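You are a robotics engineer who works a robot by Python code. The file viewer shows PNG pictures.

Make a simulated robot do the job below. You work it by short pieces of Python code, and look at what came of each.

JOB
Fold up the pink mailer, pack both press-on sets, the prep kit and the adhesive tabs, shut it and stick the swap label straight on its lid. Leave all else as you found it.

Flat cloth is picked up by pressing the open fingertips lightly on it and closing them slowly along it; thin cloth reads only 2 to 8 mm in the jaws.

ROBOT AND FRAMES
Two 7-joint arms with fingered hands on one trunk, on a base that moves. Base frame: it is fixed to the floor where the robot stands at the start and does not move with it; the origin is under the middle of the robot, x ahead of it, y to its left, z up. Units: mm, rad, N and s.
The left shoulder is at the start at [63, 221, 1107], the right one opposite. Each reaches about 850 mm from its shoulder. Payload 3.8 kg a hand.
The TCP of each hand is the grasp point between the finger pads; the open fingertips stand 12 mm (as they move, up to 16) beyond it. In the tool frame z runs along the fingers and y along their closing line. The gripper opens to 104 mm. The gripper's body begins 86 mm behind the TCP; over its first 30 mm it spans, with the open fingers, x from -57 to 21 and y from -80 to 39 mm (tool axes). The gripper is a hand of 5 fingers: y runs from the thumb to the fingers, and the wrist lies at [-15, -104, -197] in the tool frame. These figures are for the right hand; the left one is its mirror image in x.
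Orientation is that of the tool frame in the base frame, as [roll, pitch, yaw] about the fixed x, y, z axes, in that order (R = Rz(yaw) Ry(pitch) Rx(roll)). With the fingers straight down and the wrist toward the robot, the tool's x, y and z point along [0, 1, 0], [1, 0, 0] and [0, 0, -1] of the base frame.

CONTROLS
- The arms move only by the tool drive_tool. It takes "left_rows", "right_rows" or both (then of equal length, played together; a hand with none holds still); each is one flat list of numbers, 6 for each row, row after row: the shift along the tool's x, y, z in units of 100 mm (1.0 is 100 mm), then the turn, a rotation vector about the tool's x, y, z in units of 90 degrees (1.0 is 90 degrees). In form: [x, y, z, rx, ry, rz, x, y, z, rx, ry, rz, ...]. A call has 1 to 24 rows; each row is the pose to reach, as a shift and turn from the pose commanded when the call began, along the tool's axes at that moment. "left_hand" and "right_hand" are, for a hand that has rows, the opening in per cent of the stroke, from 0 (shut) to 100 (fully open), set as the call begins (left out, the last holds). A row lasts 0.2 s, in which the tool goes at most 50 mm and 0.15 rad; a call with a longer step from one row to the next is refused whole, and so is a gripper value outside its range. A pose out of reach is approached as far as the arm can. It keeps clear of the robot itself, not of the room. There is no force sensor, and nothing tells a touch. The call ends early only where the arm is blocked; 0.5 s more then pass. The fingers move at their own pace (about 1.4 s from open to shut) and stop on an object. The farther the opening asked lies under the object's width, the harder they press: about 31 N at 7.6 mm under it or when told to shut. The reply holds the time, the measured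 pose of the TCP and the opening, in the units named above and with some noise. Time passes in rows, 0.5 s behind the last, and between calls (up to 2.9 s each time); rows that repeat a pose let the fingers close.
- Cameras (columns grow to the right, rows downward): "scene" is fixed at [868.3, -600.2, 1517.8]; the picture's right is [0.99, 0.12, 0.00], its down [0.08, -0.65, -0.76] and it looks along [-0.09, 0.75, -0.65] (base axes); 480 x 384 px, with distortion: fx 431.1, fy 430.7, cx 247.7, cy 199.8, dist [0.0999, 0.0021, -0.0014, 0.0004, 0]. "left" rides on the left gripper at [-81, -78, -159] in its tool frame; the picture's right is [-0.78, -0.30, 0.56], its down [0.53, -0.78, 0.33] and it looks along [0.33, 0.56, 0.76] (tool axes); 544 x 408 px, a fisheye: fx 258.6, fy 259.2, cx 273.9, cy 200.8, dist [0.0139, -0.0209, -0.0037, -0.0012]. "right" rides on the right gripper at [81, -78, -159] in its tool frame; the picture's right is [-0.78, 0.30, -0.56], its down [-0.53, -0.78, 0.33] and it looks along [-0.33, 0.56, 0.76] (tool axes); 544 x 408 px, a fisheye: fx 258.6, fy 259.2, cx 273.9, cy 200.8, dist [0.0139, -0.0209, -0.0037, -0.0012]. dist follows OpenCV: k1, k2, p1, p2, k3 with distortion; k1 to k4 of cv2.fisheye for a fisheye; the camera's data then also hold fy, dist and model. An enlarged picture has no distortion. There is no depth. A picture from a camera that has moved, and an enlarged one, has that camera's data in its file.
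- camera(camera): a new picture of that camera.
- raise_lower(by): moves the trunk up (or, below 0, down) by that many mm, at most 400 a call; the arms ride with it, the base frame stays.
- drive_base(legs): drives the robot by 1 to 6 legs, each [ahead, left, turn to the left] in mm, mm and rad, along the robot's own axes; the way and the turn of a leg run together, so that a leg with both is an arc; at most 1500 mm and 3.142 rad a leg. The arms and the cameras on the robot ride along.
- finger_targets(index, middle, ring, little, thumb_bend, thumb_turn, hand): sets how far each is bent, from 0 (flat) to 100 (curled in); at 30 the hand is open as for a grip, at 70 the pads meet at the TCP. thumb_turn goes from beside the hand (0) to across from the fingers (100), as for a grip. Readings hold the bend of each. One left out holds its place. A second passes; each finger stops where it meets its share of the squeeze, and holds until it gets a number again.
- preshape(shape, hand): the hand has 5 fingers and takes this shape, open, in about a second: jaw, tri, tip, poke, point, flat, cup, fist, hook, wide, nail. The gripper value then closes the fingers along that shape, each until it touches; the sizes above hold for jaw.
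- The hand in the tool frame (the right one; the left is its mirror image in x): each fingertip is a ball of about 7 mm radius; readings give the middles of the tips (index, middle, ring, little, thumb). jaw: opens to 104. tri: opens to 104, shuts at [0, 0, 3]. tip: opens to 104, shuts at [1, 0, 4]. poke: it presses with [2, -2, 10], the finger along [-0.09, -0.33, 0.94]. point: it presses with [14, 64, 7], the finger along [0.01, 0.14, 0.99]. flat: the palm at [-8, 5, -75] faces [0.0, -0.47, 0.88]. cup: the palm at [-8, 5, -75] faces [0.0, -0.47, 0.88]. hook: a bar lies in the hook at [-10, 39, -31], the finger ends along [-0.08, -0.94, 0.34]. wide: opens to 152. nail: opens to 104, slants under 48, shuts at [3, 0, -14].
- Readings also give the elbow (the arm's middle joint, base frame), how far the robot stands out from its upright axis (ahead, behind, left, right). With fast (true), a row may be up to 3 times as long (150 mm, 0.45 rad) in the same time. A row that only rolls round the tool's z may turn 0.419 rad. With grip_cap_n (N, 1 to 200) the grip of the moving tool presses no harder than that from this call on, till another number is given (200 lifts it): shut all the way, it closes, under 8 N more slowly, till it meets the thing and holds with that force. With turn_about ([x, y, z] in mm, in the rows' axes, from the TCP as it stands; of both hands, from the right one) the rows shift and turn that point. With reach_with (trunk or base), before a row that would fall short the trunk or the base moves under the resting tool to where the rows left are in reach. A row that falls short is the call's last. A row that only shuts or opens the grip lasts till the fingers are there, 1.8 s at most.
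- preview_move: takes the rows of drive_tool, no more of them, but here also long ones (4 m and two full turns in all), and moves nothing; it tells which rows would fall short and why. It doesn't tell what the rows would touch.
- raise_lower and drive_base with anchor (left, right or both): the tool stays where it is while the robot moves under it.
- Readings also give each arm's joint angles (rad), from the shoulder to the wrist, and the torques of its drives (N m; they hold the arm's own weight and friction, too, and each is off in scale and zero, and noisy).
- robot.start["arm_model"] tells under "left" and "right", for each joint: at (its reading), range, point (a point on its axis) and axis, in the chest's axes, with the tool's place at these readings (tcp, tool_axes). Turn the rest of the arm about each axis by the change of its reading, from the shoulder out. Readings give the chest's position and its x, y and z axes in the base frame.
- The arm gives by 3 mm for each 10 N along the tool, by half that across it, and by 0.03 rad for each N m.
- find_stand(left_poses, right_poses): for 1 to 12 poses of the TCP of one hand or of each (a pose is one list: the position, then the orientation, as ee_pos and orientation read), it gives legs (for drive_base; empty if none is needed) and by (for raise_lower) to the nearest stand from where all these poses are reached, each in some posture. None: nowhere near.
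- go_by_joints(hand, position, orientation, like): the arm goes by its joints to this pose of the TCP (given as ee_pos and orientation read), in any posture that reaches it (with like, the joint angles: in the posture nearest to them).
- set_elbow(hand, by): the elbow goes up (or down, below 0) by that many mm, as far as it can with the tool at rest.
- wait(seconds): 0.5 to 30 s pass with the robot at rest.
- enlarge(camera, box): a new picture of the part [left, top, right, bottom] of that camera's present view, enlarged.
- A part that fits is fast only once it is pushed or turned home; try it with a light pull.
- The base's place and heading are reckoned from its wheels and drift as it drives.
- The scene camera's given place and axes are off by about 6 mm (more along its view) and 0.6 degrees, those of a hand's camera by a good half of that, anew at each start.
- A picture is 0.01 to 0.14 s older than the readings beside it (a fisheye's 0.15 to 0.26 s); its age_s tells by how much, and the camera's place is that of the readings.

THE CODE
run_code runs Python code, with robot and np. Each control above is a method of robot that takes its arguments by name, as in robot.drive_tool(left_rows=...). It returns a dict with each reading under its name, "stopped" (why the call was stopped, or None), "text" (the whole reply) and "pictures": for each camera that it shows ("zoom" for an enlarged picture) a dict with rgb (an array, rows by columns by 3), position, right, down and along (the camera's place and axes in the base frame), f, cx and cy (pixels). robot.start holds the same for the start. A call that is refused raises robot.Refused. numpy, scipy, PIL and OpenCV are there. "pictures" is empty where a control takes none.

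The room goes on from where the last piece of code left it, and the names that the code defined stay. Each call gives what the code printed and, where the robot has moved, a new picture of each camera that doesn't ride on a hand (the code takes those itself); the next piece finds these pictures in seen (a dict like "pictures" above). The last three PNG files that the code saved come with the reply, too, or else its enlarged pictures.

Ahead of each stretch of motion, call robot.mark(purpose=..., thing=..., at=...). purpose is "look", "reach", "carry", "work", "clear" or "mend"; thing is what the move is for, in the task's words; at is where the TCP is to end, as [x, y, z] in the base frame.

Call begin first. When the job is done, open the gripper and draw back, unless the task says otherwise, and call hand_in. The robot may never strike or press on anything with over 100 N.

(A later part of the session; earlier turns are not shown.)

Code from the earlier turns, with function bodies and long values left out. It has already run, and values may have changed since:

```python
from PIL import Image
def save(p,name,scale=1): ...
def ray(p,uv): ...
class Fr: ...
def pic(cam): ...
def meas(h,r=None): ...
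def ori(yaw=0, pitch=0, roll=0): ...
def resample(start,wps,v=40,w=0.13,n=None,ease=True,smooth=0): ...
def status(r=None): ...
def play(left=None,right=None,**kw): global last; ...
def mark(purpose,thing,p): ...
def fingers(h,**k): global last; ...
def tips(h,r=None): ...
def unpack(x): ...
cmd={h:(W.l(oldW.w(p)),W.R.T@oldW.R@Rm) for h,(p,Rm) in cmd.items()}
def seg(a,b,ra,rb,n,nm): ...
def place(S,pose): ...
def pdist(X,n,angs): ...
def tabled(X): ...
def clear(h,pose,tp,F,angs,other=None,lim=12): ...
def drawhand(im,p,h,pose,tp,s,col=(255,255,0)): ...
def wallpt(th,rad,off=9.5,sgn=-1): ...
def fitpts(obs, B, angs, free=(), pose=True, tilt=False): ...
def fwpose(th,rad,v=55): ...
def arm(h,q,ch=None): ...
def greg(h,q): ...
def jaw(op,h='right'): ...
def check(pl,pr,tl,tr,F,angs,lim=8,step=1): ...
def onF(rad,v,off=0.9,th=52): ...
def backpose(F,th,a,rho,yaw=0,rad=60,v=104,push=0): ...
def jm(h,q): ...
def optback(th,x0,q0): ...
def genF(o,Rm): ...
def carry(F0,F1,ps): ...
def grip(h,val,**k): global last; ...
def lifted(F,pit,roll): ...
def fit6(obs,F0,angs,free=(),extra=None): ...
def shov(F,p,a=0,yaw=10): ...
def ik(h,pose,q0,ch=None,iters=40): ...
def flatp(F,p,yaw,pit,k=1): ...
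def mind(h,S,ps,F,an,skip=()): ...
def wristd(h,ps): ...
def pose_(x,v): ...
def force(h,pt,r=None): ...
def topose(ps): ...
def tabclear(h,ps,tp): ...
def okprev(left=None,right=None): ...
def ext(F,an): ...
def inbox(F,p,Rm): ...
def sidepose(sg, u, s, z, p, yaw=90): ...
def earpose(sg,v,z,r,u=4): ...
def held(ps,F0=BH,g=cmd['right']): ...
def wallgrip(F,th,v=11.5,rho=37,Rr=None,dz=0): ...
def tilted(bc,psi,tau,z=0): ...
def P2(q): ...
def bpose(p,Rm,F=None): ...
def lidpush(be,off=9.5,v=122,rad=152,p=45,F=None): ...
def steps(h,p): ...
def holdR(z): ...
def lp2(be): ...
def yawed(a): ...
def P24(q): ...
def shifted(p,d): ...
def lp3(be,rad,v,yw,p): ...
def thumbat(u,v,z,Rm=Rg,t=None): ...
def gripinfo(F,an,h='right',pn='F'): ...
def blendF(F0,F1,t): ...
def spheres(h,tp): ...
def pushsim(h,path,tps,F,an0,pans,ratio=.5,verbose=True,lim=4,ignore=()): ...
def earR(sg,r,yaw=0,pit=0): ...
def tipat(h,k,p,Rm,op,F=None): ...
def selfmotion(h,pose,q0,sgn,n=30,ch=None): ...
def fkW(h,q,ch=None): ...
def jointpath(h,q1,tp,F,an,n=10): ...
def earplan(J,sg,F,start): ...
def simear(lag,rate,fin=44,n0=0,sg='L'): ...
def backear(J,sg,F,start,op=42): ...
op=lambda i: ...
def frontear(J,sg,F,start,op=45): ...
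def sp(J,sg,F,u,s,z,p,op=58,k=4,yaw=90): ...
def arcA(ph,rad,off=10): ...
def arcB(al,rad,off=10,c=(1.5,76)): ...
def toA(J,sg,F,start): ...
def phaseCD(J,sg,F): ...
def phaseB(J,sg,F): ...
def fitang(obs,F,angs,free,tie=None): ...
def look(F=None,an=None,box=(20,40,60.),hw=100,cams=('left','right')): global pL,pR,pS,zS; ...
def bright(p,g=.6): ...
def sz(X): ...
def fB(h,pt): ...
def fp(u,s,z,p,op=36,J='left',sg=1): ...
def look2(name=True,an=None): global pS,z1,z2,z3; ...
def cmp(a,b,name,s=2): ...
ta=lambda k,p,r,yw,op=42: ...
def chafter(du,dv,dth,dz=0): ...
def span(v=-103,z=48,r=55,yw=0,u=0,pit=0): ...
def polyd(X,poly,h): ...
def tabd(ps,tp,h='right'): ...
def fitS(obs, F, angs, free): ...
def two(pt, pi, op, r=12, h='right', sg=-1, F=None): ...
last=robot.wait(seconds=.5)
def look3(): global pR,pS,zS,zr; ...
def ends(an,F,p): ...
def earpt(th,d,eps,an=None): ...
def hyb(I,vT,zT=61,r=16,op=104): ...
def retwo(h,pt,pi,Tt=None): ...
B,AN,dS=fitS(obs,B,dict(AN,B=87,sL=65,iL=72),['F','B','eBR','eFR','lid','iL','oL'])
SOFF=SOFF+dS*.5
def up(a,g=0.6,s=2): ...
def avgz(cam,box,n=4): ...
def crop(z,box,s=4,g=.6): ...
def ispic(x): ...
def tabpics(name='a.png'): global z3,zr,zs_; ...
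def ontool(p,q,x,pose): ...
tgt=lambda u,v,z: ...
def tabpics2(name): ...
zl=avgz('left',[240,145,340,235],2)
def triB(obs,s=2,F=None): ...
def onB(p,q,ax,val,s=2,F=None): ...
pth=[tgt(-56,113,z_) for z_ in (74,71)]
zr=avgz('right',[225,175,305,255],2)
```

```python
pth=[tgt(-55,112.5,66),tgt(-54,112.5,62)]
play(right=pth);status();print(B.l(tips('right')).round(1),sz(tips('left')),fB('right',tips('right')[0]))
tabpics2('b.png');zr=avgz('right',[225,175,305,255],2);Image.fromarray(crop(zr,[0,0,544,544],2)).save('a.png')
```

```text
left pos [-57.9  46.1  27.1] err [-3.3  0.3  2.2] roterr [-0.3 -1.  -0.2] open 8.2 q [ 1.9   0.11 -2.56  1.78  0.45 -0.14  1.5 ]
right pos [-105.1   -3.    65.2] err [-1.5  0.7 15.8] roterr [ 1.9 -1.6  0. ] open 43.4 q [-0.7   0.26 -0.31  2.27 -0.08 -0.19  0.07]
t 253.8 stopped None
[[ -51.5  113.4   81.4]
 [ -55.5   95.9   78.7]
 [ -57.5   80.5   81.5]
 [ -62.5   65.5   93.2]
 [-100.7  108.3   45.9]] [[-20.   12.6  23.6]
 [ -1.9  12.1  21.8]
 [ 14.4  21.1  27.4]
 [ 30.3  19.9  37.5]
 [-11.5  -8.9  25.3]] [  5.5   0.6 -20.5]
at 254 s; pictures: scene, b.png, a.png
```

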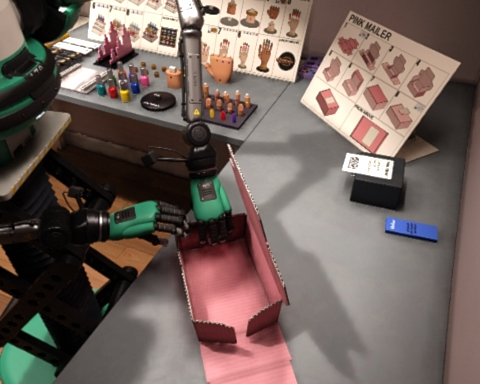

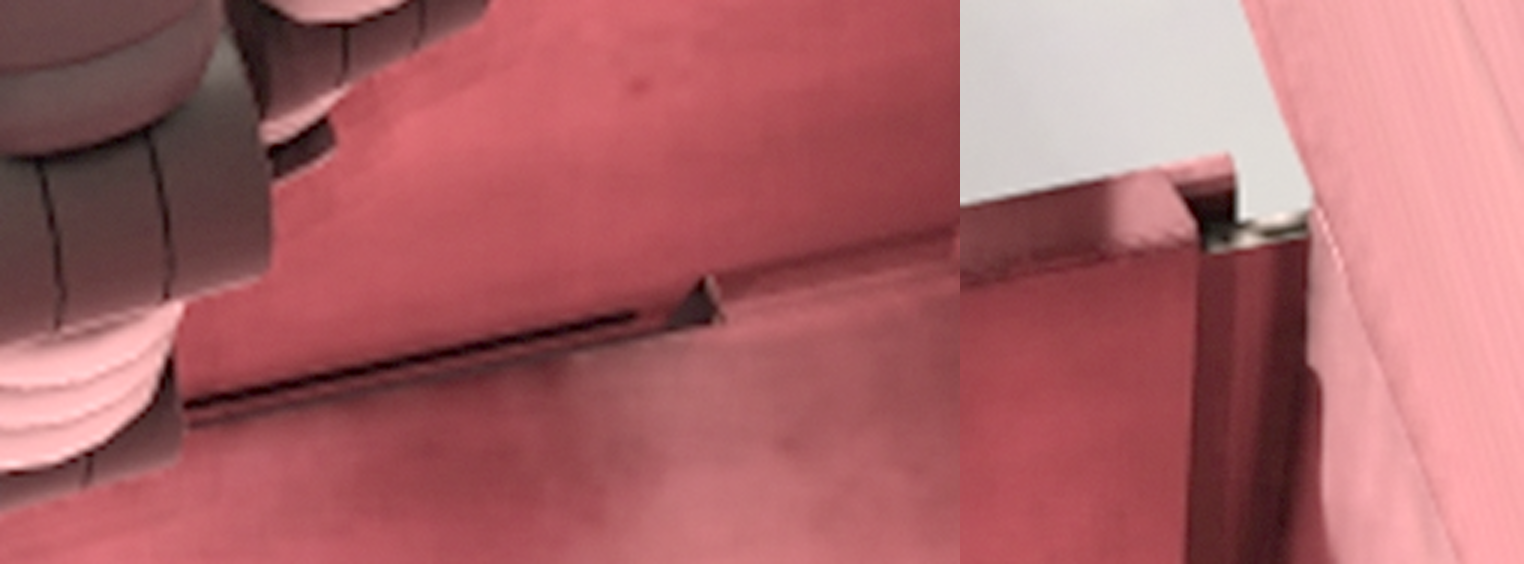

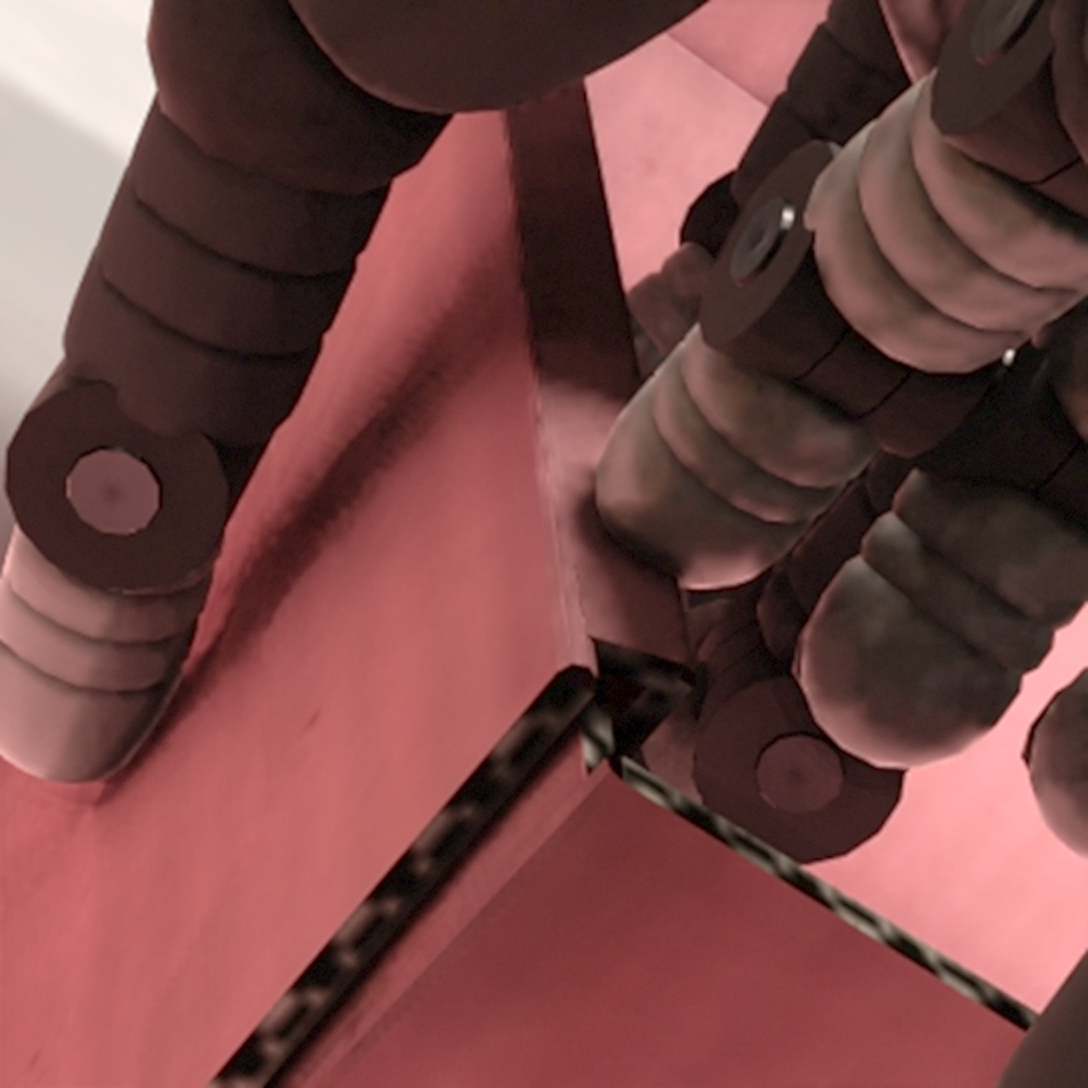

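```python
mark('work','pink mailer: let the left tabs settle in their slots',cmd['left'][0])
fingers('left',index=64,middle=63,little=62,ring=60)
status();print(B.l(tips('right')).round(1),sz(tips('left')),fB('right',tips('right')[0]))
tabpics2('b.png');zr=avgz('right',[225,175,305,255],2);Image.fromarray(crop(zr,[0,0,544,544],2)).save('a.png')
```

```text
[64.0, 63.0, 60.0, 62.0, 69.0, 100.0] [[-7.9, 15.9, 3.2], [11.1, 16.0, 5.0], [27.3, 20.3, -0.4], [42.9, 20.1, -12.0], [0.1, -6.5, 1.9]] None
left pos [-58.3  46.2  26.9] err [-3.7  0.4  2. ] roterr [-0.3 -1.  -0.4] open 9.8 q [ 1.9   0.11 -2.56  1.79  0.45 -0.14  1.5 ]
right pos [-101.9   -1.8   64.4] err [ 1.6  1.8 15. ] roterr [ 1.7 -1.7 -0.1] open 44.1 q [-0.69  0.26 -0.31  2.27 -0.09 -0.19  0.07]
t 255.2 stopped None
[[-49.1 112.4  80.6]
 [-52.4  94.9  77.9]
 [-54.3  79.5  80.7]
 [-59.4  64.5  92.5]
 [-97.6 107.2  45.1]] [[-20.8  16.1  22.5]
 [ -1.7  16.2  20.9]
 [ 14.4  21.   26.1]
 [ 29.9  21.7  37.9]
 [-12.7  -6.1  25.5]] [ -2.6   2.  -19.7]
at 255 s; pictures: scene, b.png, a.png
```

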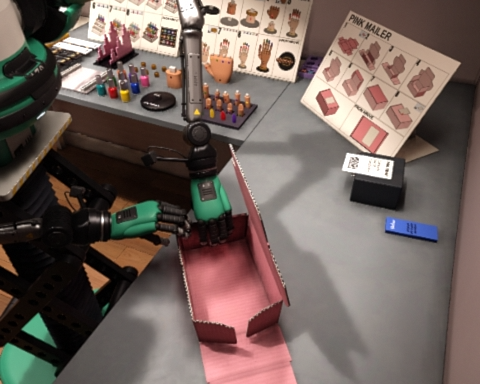

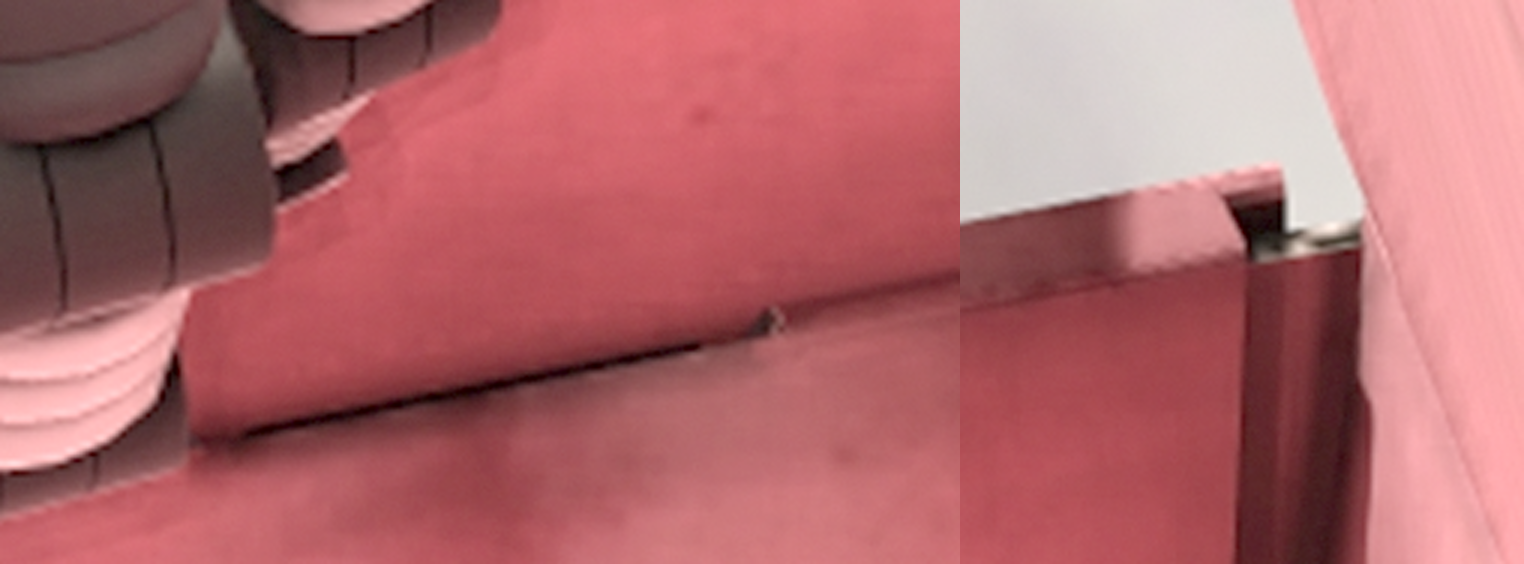

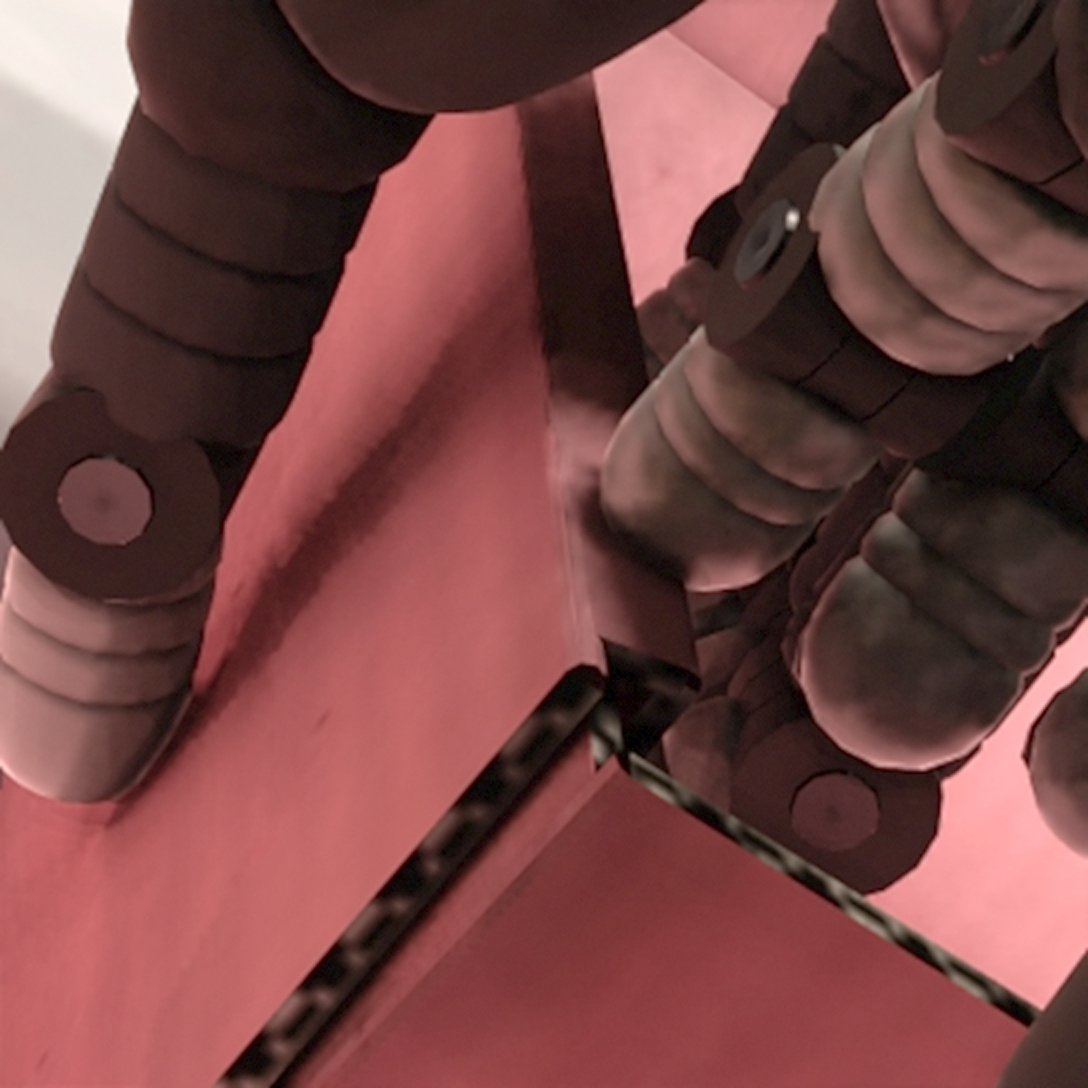

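```python
pth=[tgt(-53,112.5,70),tgt(-52,112.5,79),tgt(-53,112,90)]
mark('clear','pink mailer: left wall strip',pth[-1][0])
play(right=pth);status();print(B.l(tips('right')).round(1),sz(tips('left')))
tabpics2('b.png');zr=avgz('right',[225,175,305,255],2);Image.fromarray(crop(zr,[0,0,544,544],2)).save('a.png')
```

```text
left pos [-56.7  45.9  26.8] err [-2.1  0.1  1.9] roterr [-0.5 -0.8 -0.3] open 11.7 q [ 1.91  0.11 -2.56  1.79  0.45 -0.14  1.5 ]
right pos [-102.3   -3.4   77.5] err [ 0.2 -0.   0.1] roterr [ 0.3 -0.1 -0.1] open 38.0 q [-0.69  0.26 -0.31  2.34 -0.09 -0.3   0.06]
t 256.3 stopped None
[[-67.  110.9  84.5]
 [-53.1  93.9  90.1]
 [-55.   78.5  93.1]
 [-59.6  63.5 105.1]
 [-99.5 106.1  59. ]] [[-19.7  17.3  22.4]
 [ -0.7  17.6  20.7]
 [ 15.5  22.1  25.9]
 [ 31.   22.8  37.6]
 [-10.7  -7.9  25.1]]
at 256 s; pictures: scene, b.png, a.png
```

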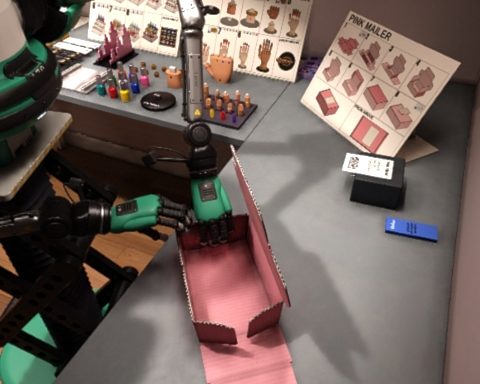

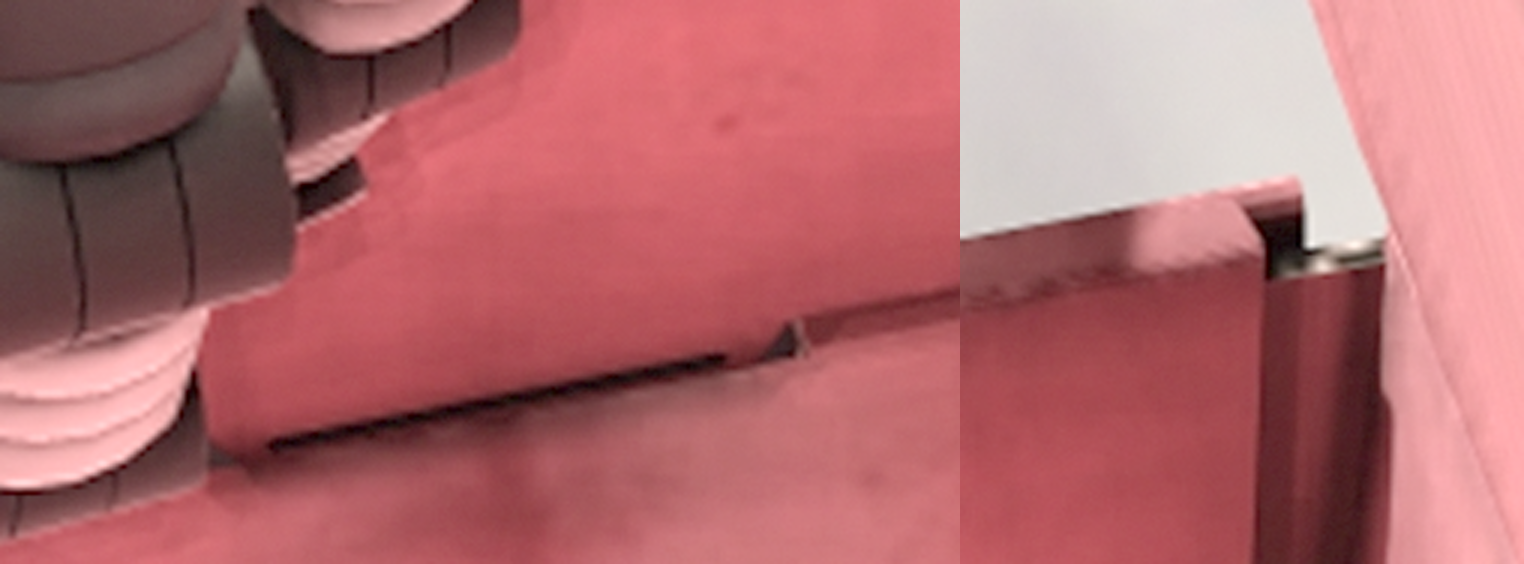

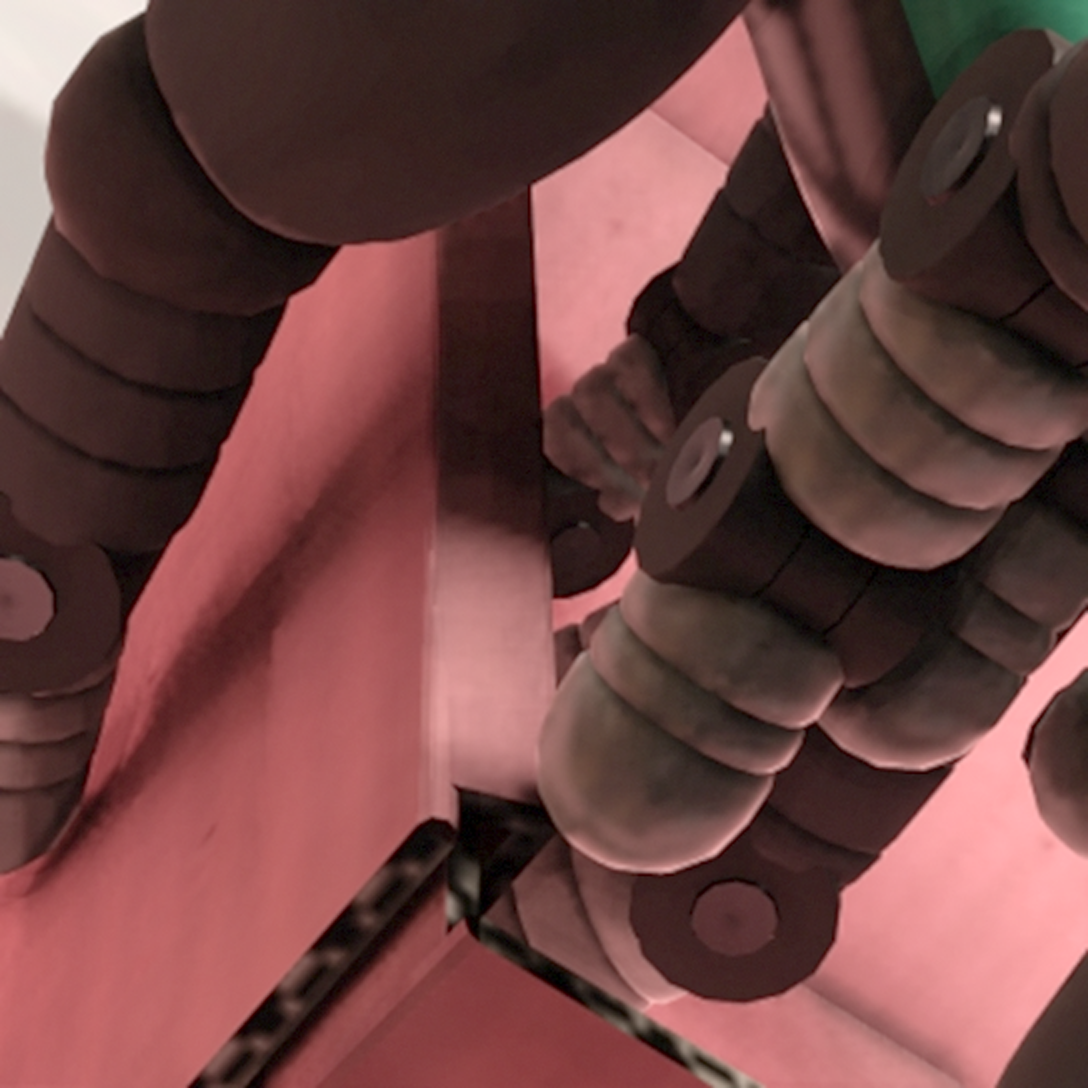

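```python
pS=pic('scene');zS=avgz('scene',[160,190,320,360],2);zS['rgb']=zS['rgb'].astype(np.uint8)
zS=shifted(zS,SOFF);save(bright(zS,.8),'a.png',3);print(zS['rgb'].shape)
pL=pic('left');save(bright(pL,.8),'l.png',2)
```

```text
(384, 480, 3)
at 256 s; pictures: a.png, l.png
```

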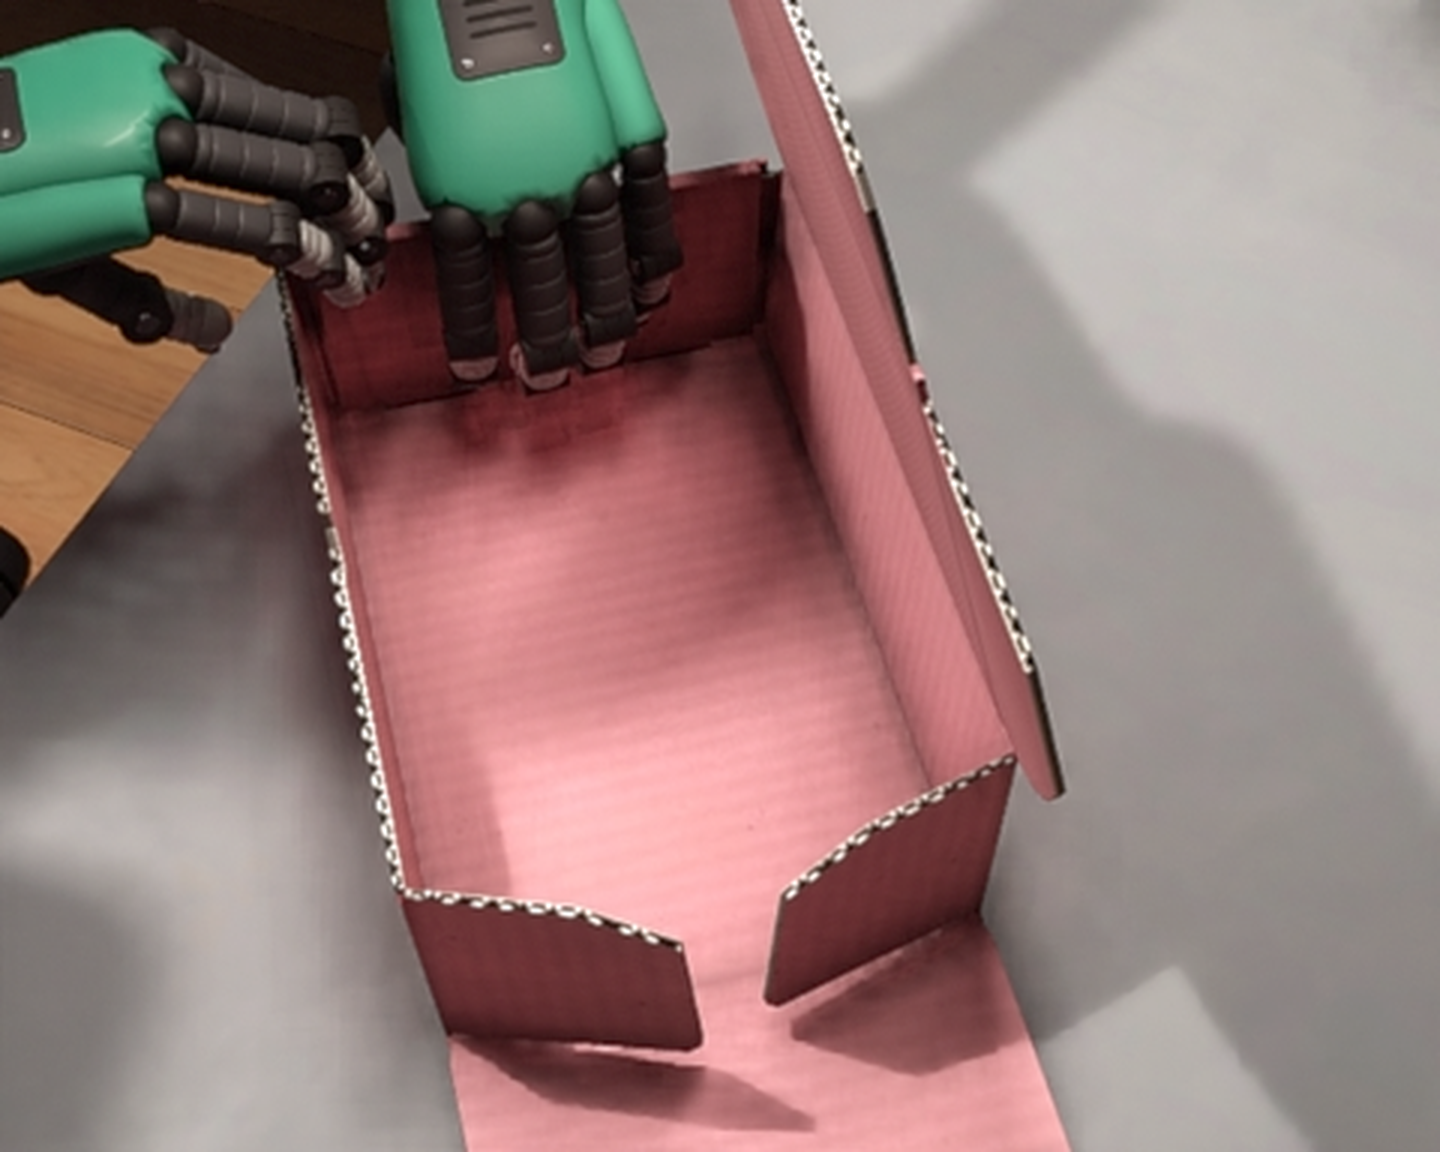

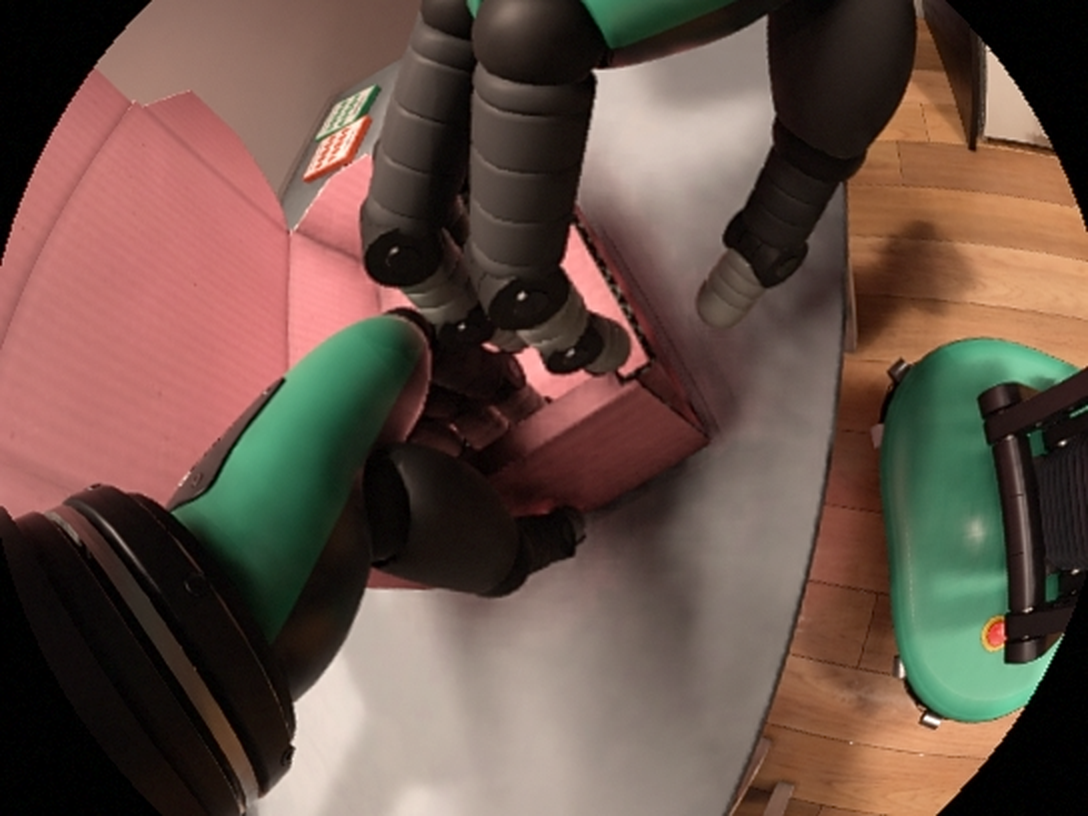

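```python
P3=lambda q:(np.array(q,float)+.5)/3-.5
obs=[(zS,'base',[[-75.5,-118.5]],P3((449,1036))),(zS,'base',[[75.5,-118.5]],P3((983,916))),(zS,'F',[[-147.5,-115.7]],P3((398,885))),
(zS,'eFR',[[-129.2,-185.5]],P3((681,945))),(zS,'eFR',[[-77,-180.5]],P3((695,1049))),(zS,'eFR',[[-142.3,-160.1]],P3((578,911))),
(zS,'eBR',[[129.2,-185.4]],P3((787,893))),(zS,'eBR',[[77,-180.5]],P3((776,1004))),(zS,'eBR',[[145,-115.5]],P3((1012,758))),(zS,'eBR',[[142.2,-160.2]],P3((868,828))),
(zS,'oL',[[75.5,192.4]],P3((767,162))),(zS,'base',[[54.6,110]],P3((712,345))),(zS,'eBL',[[145,115.5]],P3((782,173))),
(pL,'base',[[-75.5,118.5,-1]],P2((710,439))),(pL,'oL',[[-75.5,192.4]],P2((637,379))),(pL,'F',[[-147.5,115.7]],P2((651,366))),(pL,'eBR',[[145,-115.5]],P2((292,232))),(pL,'lid',[[292.3,-108]],P2((143,106)))]
B1,AN1,dS=fitS(obs,B,AN,['F','B','eFR','eBR','oL','lid'])
print(SOFF)
```

```text
pose [ 28.1 -39.9] 36.2 dS [-2.2 -0.6  0.9] {'F': 84.3, 'B': 85.0, 'eFR': 67.0, 'eBR': 73.6, 'oL': 90.7, 'lid': 18.0} res [2.  0.4 1.1 0.3 2.7 0.4 1.2 1.5 1.4 0.9 0.5 1.3 1.  1.6 1.1 1.  2.1 8.8]
[1.28839079 3.55769451 5.88779397]
at 256 s; pictures: none, as the robot has not moved
```

```python
B,AN=B1,AN1
import linecache
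AN.update(sL=82,iL=97.5)
print(sz(tips('left')))
def eo(v,z,r=8,u=-3,pit=0): return bpose([u,v,z],earR(-1,r,0,pit))
plA=resample(cmd['right'],[bpose([-84,75,108],ori(0,28)),bpose([-55,0,122],ori(0,16)),eo(-100,118,4,-22,5),eo(-160,95,8,-5),eo(-168,58,8),eo(-156,47,8)],v=42,w=.13,smooth=1)
plB=[eo(v,47,8) for v in (-140,-123,-106,-92)]
plC=[eo(v,47,8) for v in (-82,-76,-74)]
print(len(plA),steps('right',plA))
def opf(i):
    n=len(plA)+len(plB)
    return jaw(np.interp(i,[0,3,n-1,n+2],[42,62,62,94]),'right')
an2=pushsim('right',plA+plB+plC,opf,B,AN,('eFR','eBR'),lim=9)
okprev(right=plA+plB+plC)
```

```text
[[-25.4  15.   22.4]
 [ -6.5  14.7  20.7]
 [  9.9  18.9  25.9]
 [ 25.4  19.1  37.6]
 [-17.2 -10.5  25.1]]
10 (np.float64(38.5), np.float64(0.105))
0 eFR 66(lit) eBR 73(lit) |  tab 69 oth 11 
1 eFR 66(lit) eBR 73(lit) |  tab 84 oth 13 
2 eFR 66(lit) eBR 73(lit) |  tab 95 oth 40 
3 eFR 66(lit) eBR 73(lit) |  tab 100 oth 71 
4 eFR 66(thu) eBR 73(lit) |  tab 103 oth 106 
5 eFR 66(thu) eBR 73(rin) |  tab 103 oth 142 
6 eFR 66(thu) eBR 73(mid) |  tab 97 oth 177 
7 eFR 66(thu) eBR 73(ind) |  tab 81 oth 203 
8 eFR 66(thu) eBR 73(ind) |  tab 56 oth 210 
9 eFR 66(thu) eBR 73(ind) |  tab 35 oth 194 
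10 eFR 68(thu) eBR 79(ind) |  tab 35 oth 181 
11 eFR 93(thu) eBR 101(ind) |  tab 35 oth 169 
12 eFR 121(thu) eBR 123(ind) |  tab 35 oth 157 
13 eFR 138(thu) eBR 137(ind) |  tab 35 oth 145 
14 eFR 150(thu) eBR 147(ind) |  tab 36 oth 136 
15 eFR 158(thu) eBR 153(ind) |  tab 36 oth 131 
16 eFR 164(thu) eBR 159(ind) |  tab 36 oth 130
at 256 s; pictures: scene
```

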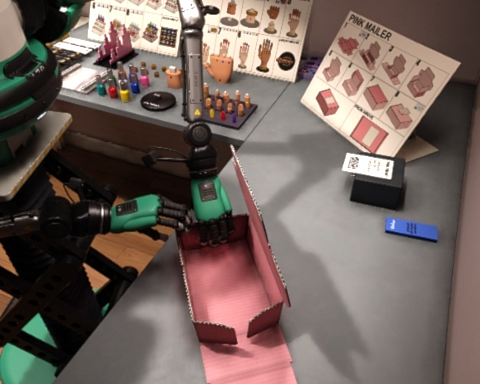

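```python
plA=resample(cmd['right'],[bpose([-96,82,108],ori(0,30)),bpose([-62,0,122],ori(0,16)),eo(-100,118,4,-22,5),eo(-160,95,8,-5),eo(-168,58,8,-2),eo(-156,47,8,-2)],v=42,w=.13,smooth=1)
plB=[eo(v,47,8,-2) for v in (-140,-123,-106,-92)]
plC=[eo(v,47,8,-2) for v in (-82,-76,-74)]
for i,ps in enumerate(plA+plB+plC):
    if i in (0,1,2,6,7,8,9,12,16): print(i,clear('right',ps,jaw(62 if i<14 else 94,'right'),B,dict(AN,eFR=67 if i<10 else 170,eBR=73 if i<10 else 170),('left',meas('left'),last['left_fingertips']),25 if i<10 else 14))
if okprev(right=plA+plB+plC):
    mark('reach','pink mailer: the two right ears',plA[-1][0])
    ok=play(right=plA,right_hand=62/1.04)
    print(B.l(tips('right')).round(1),sz(tips('left')))
    look(box=(0,-60,50.),hw=90,cams=('right',));tabpics2('b.png')
```

```text
0 OTHER palm/index:9
1 OTHER index/index:16
2 OTHER index/index:39
6 dR/middle:19 dR/ring:21 eFR/thumb:25
7 dR/middle:13 eFR/thumb:14 eBR/index:15 dR/ring:17 dR/index:22 eBR/middle:24
8 eBR/index:14 eFR/thumb:17 dR/middle:20 dR/index:22
9 eBR/index:10 eFR/thumb:13
12 
16 eFR/thumb:5 eBR/middle:7 eBR/index:9 lid/middle:11 eBR/ring:12
[[  35.4 -149.    45.4]
 [  36.5 -165.5   43.1]
 [  36.2 -181.4   44. ]
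 [  37.8 -198.9   54.8]
 [ -41.1 -155.    46.4]] [[-25.1  14.9  22. ]
 [ -7.8  11.6  21.9]
 [ 10.1  18.7  25.5]
 [ 25.7  19.   37.2]
 [-17.3  -9.6  24.9]]
at 259 s; pictures: scene, s.png, r.png, b.png
```

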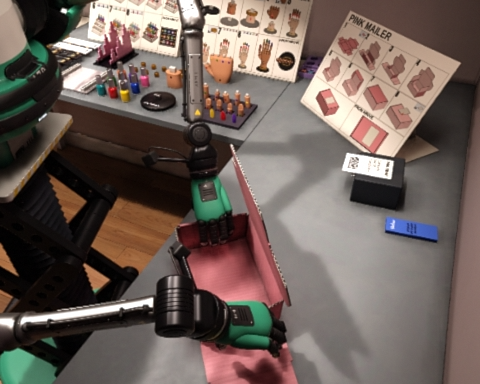

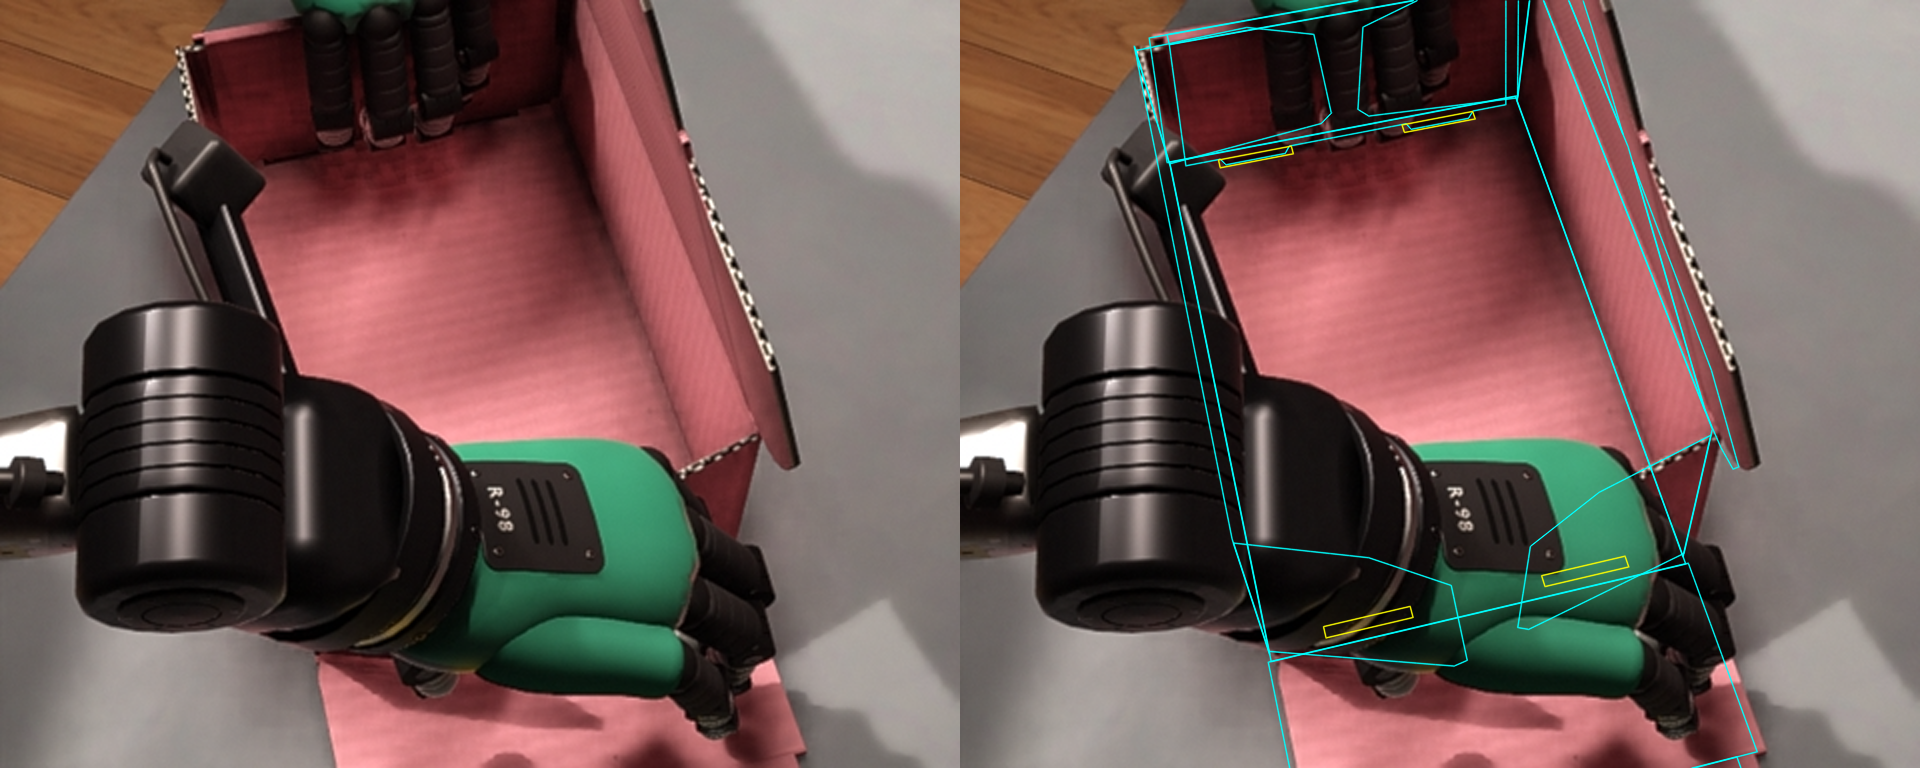

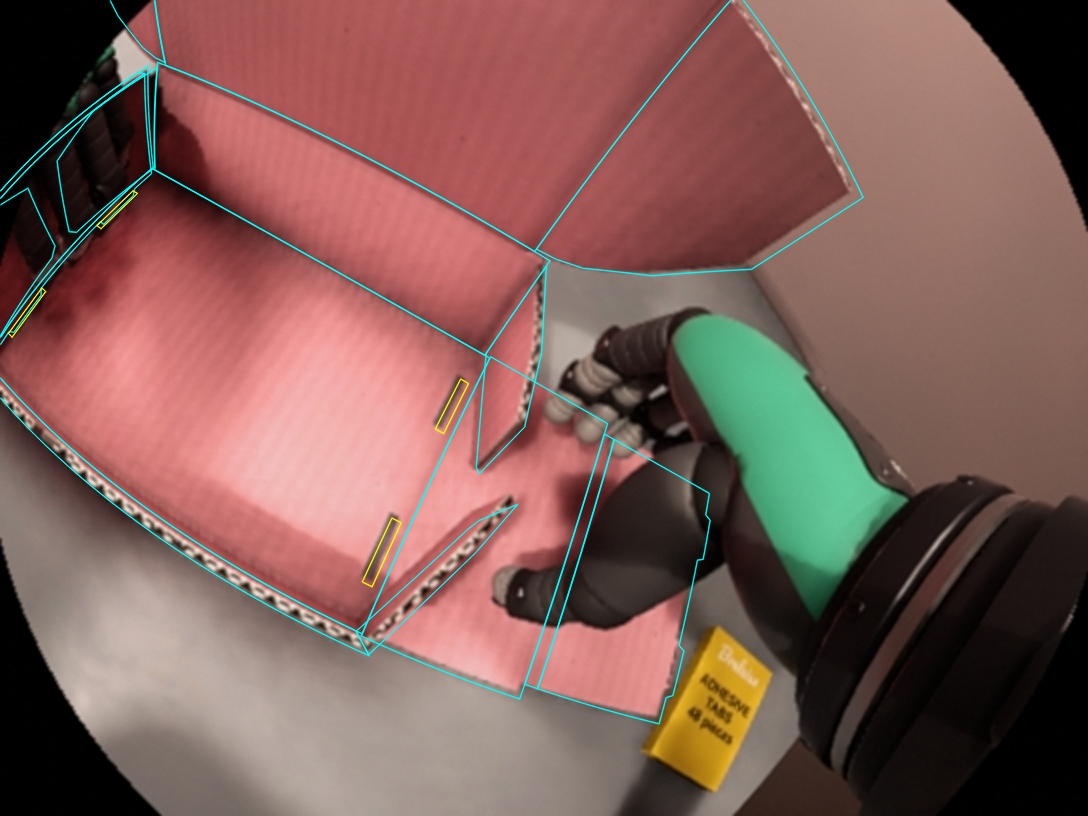

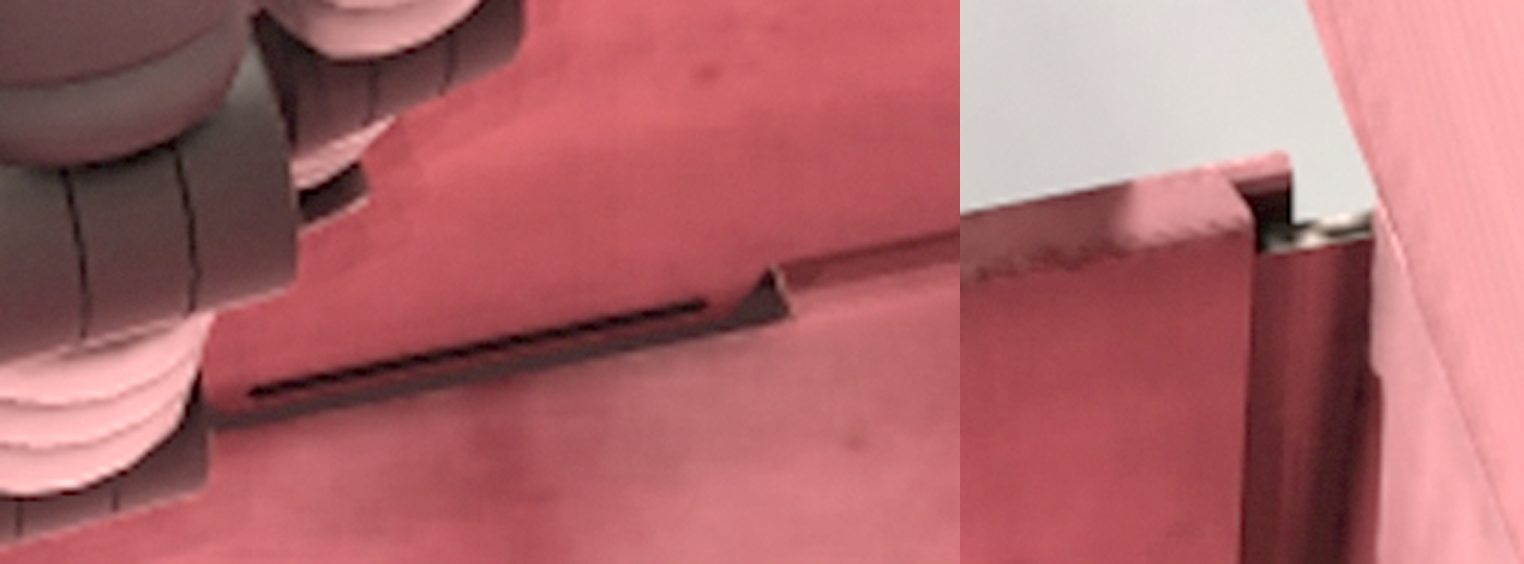

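```python
B=Fr(B.w(np.array([0,1.5,0.]))[:2],B.a,0)
plB=[eo(v,47,8,-1) for v in (-141,-123,-106,-92)]
plC=[eo(v,47,8,-1) for v in (-82,-76,-75)]
mark('work','pink mailer: crease both right ears further in',plC[-1][0])
ok=play(right=plB)
print(B.l(tips('right')).round(1),sz(tips('left')),fB('right',meas('right')[0]))
if ok: play(right=plC,right_hand=92/1.04)
status();print(B.l(tips('right')).round(1),sz(tips('left')),fB('right',meas('right')[0]))
look(dict and B,dict(AN,eFR=160,eBR=157),box=(0,-30,50.),hw=90,cams=('right',));tabpics2('b.png')
```

```text
[[  36.   -85.    44.6]
 [  36.2 -101.6   44.1]
 [  35.9 -117.5   45. ]
 [  37.5 -134.9   55.9]
 [ -41.4  -92.1   45.9]] [[-25.5  17.3  23.1]
 [ -5.6  18.8  21.5]
 [  9.8  21.2  26.6]
 [ 25.3  21.5  38.3]
 [-17.1  -8.9  24.1]] [ 2.1  0.5 -2.8]
left pos [-55.8  45.6  26.5] err [-1.2 -0.2  1.6] roterr [-0.4 -0.8 -0.2] open 16.4 q [ 1.92  0.11 -2.56  1.8   0.45 -0.14  1.51]
right pos [ 70.4 -98.5  48.2] err [-0.2  1.3  1.2] roterr [ 0.1 -0.2  0.1] open 93.8 q [ 0.14  0.55 -0.18  1.86  0.73 -1.16 -0.02]
t 261.3 stopped None
[[  58.2  -67.5   47.5]
 [  53.5  -84.7   43.1]
 [  53.3 -100.    44.3]
 [  52.6 -119.2   59. ]
 [ -58.1  -73.8   46.3]] [[-25.3  17.1  22.8]
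 [ -7.4  14.2  23. ]
 [ 10.4  21.1  25.6]
 [ 26.   21.4  37.3]
 [-14.4 -11.9  24.5]] [ 1.9 -0.4 -2.6]
at 263 s; pictures: scene, s.png, r.png, b.png
```

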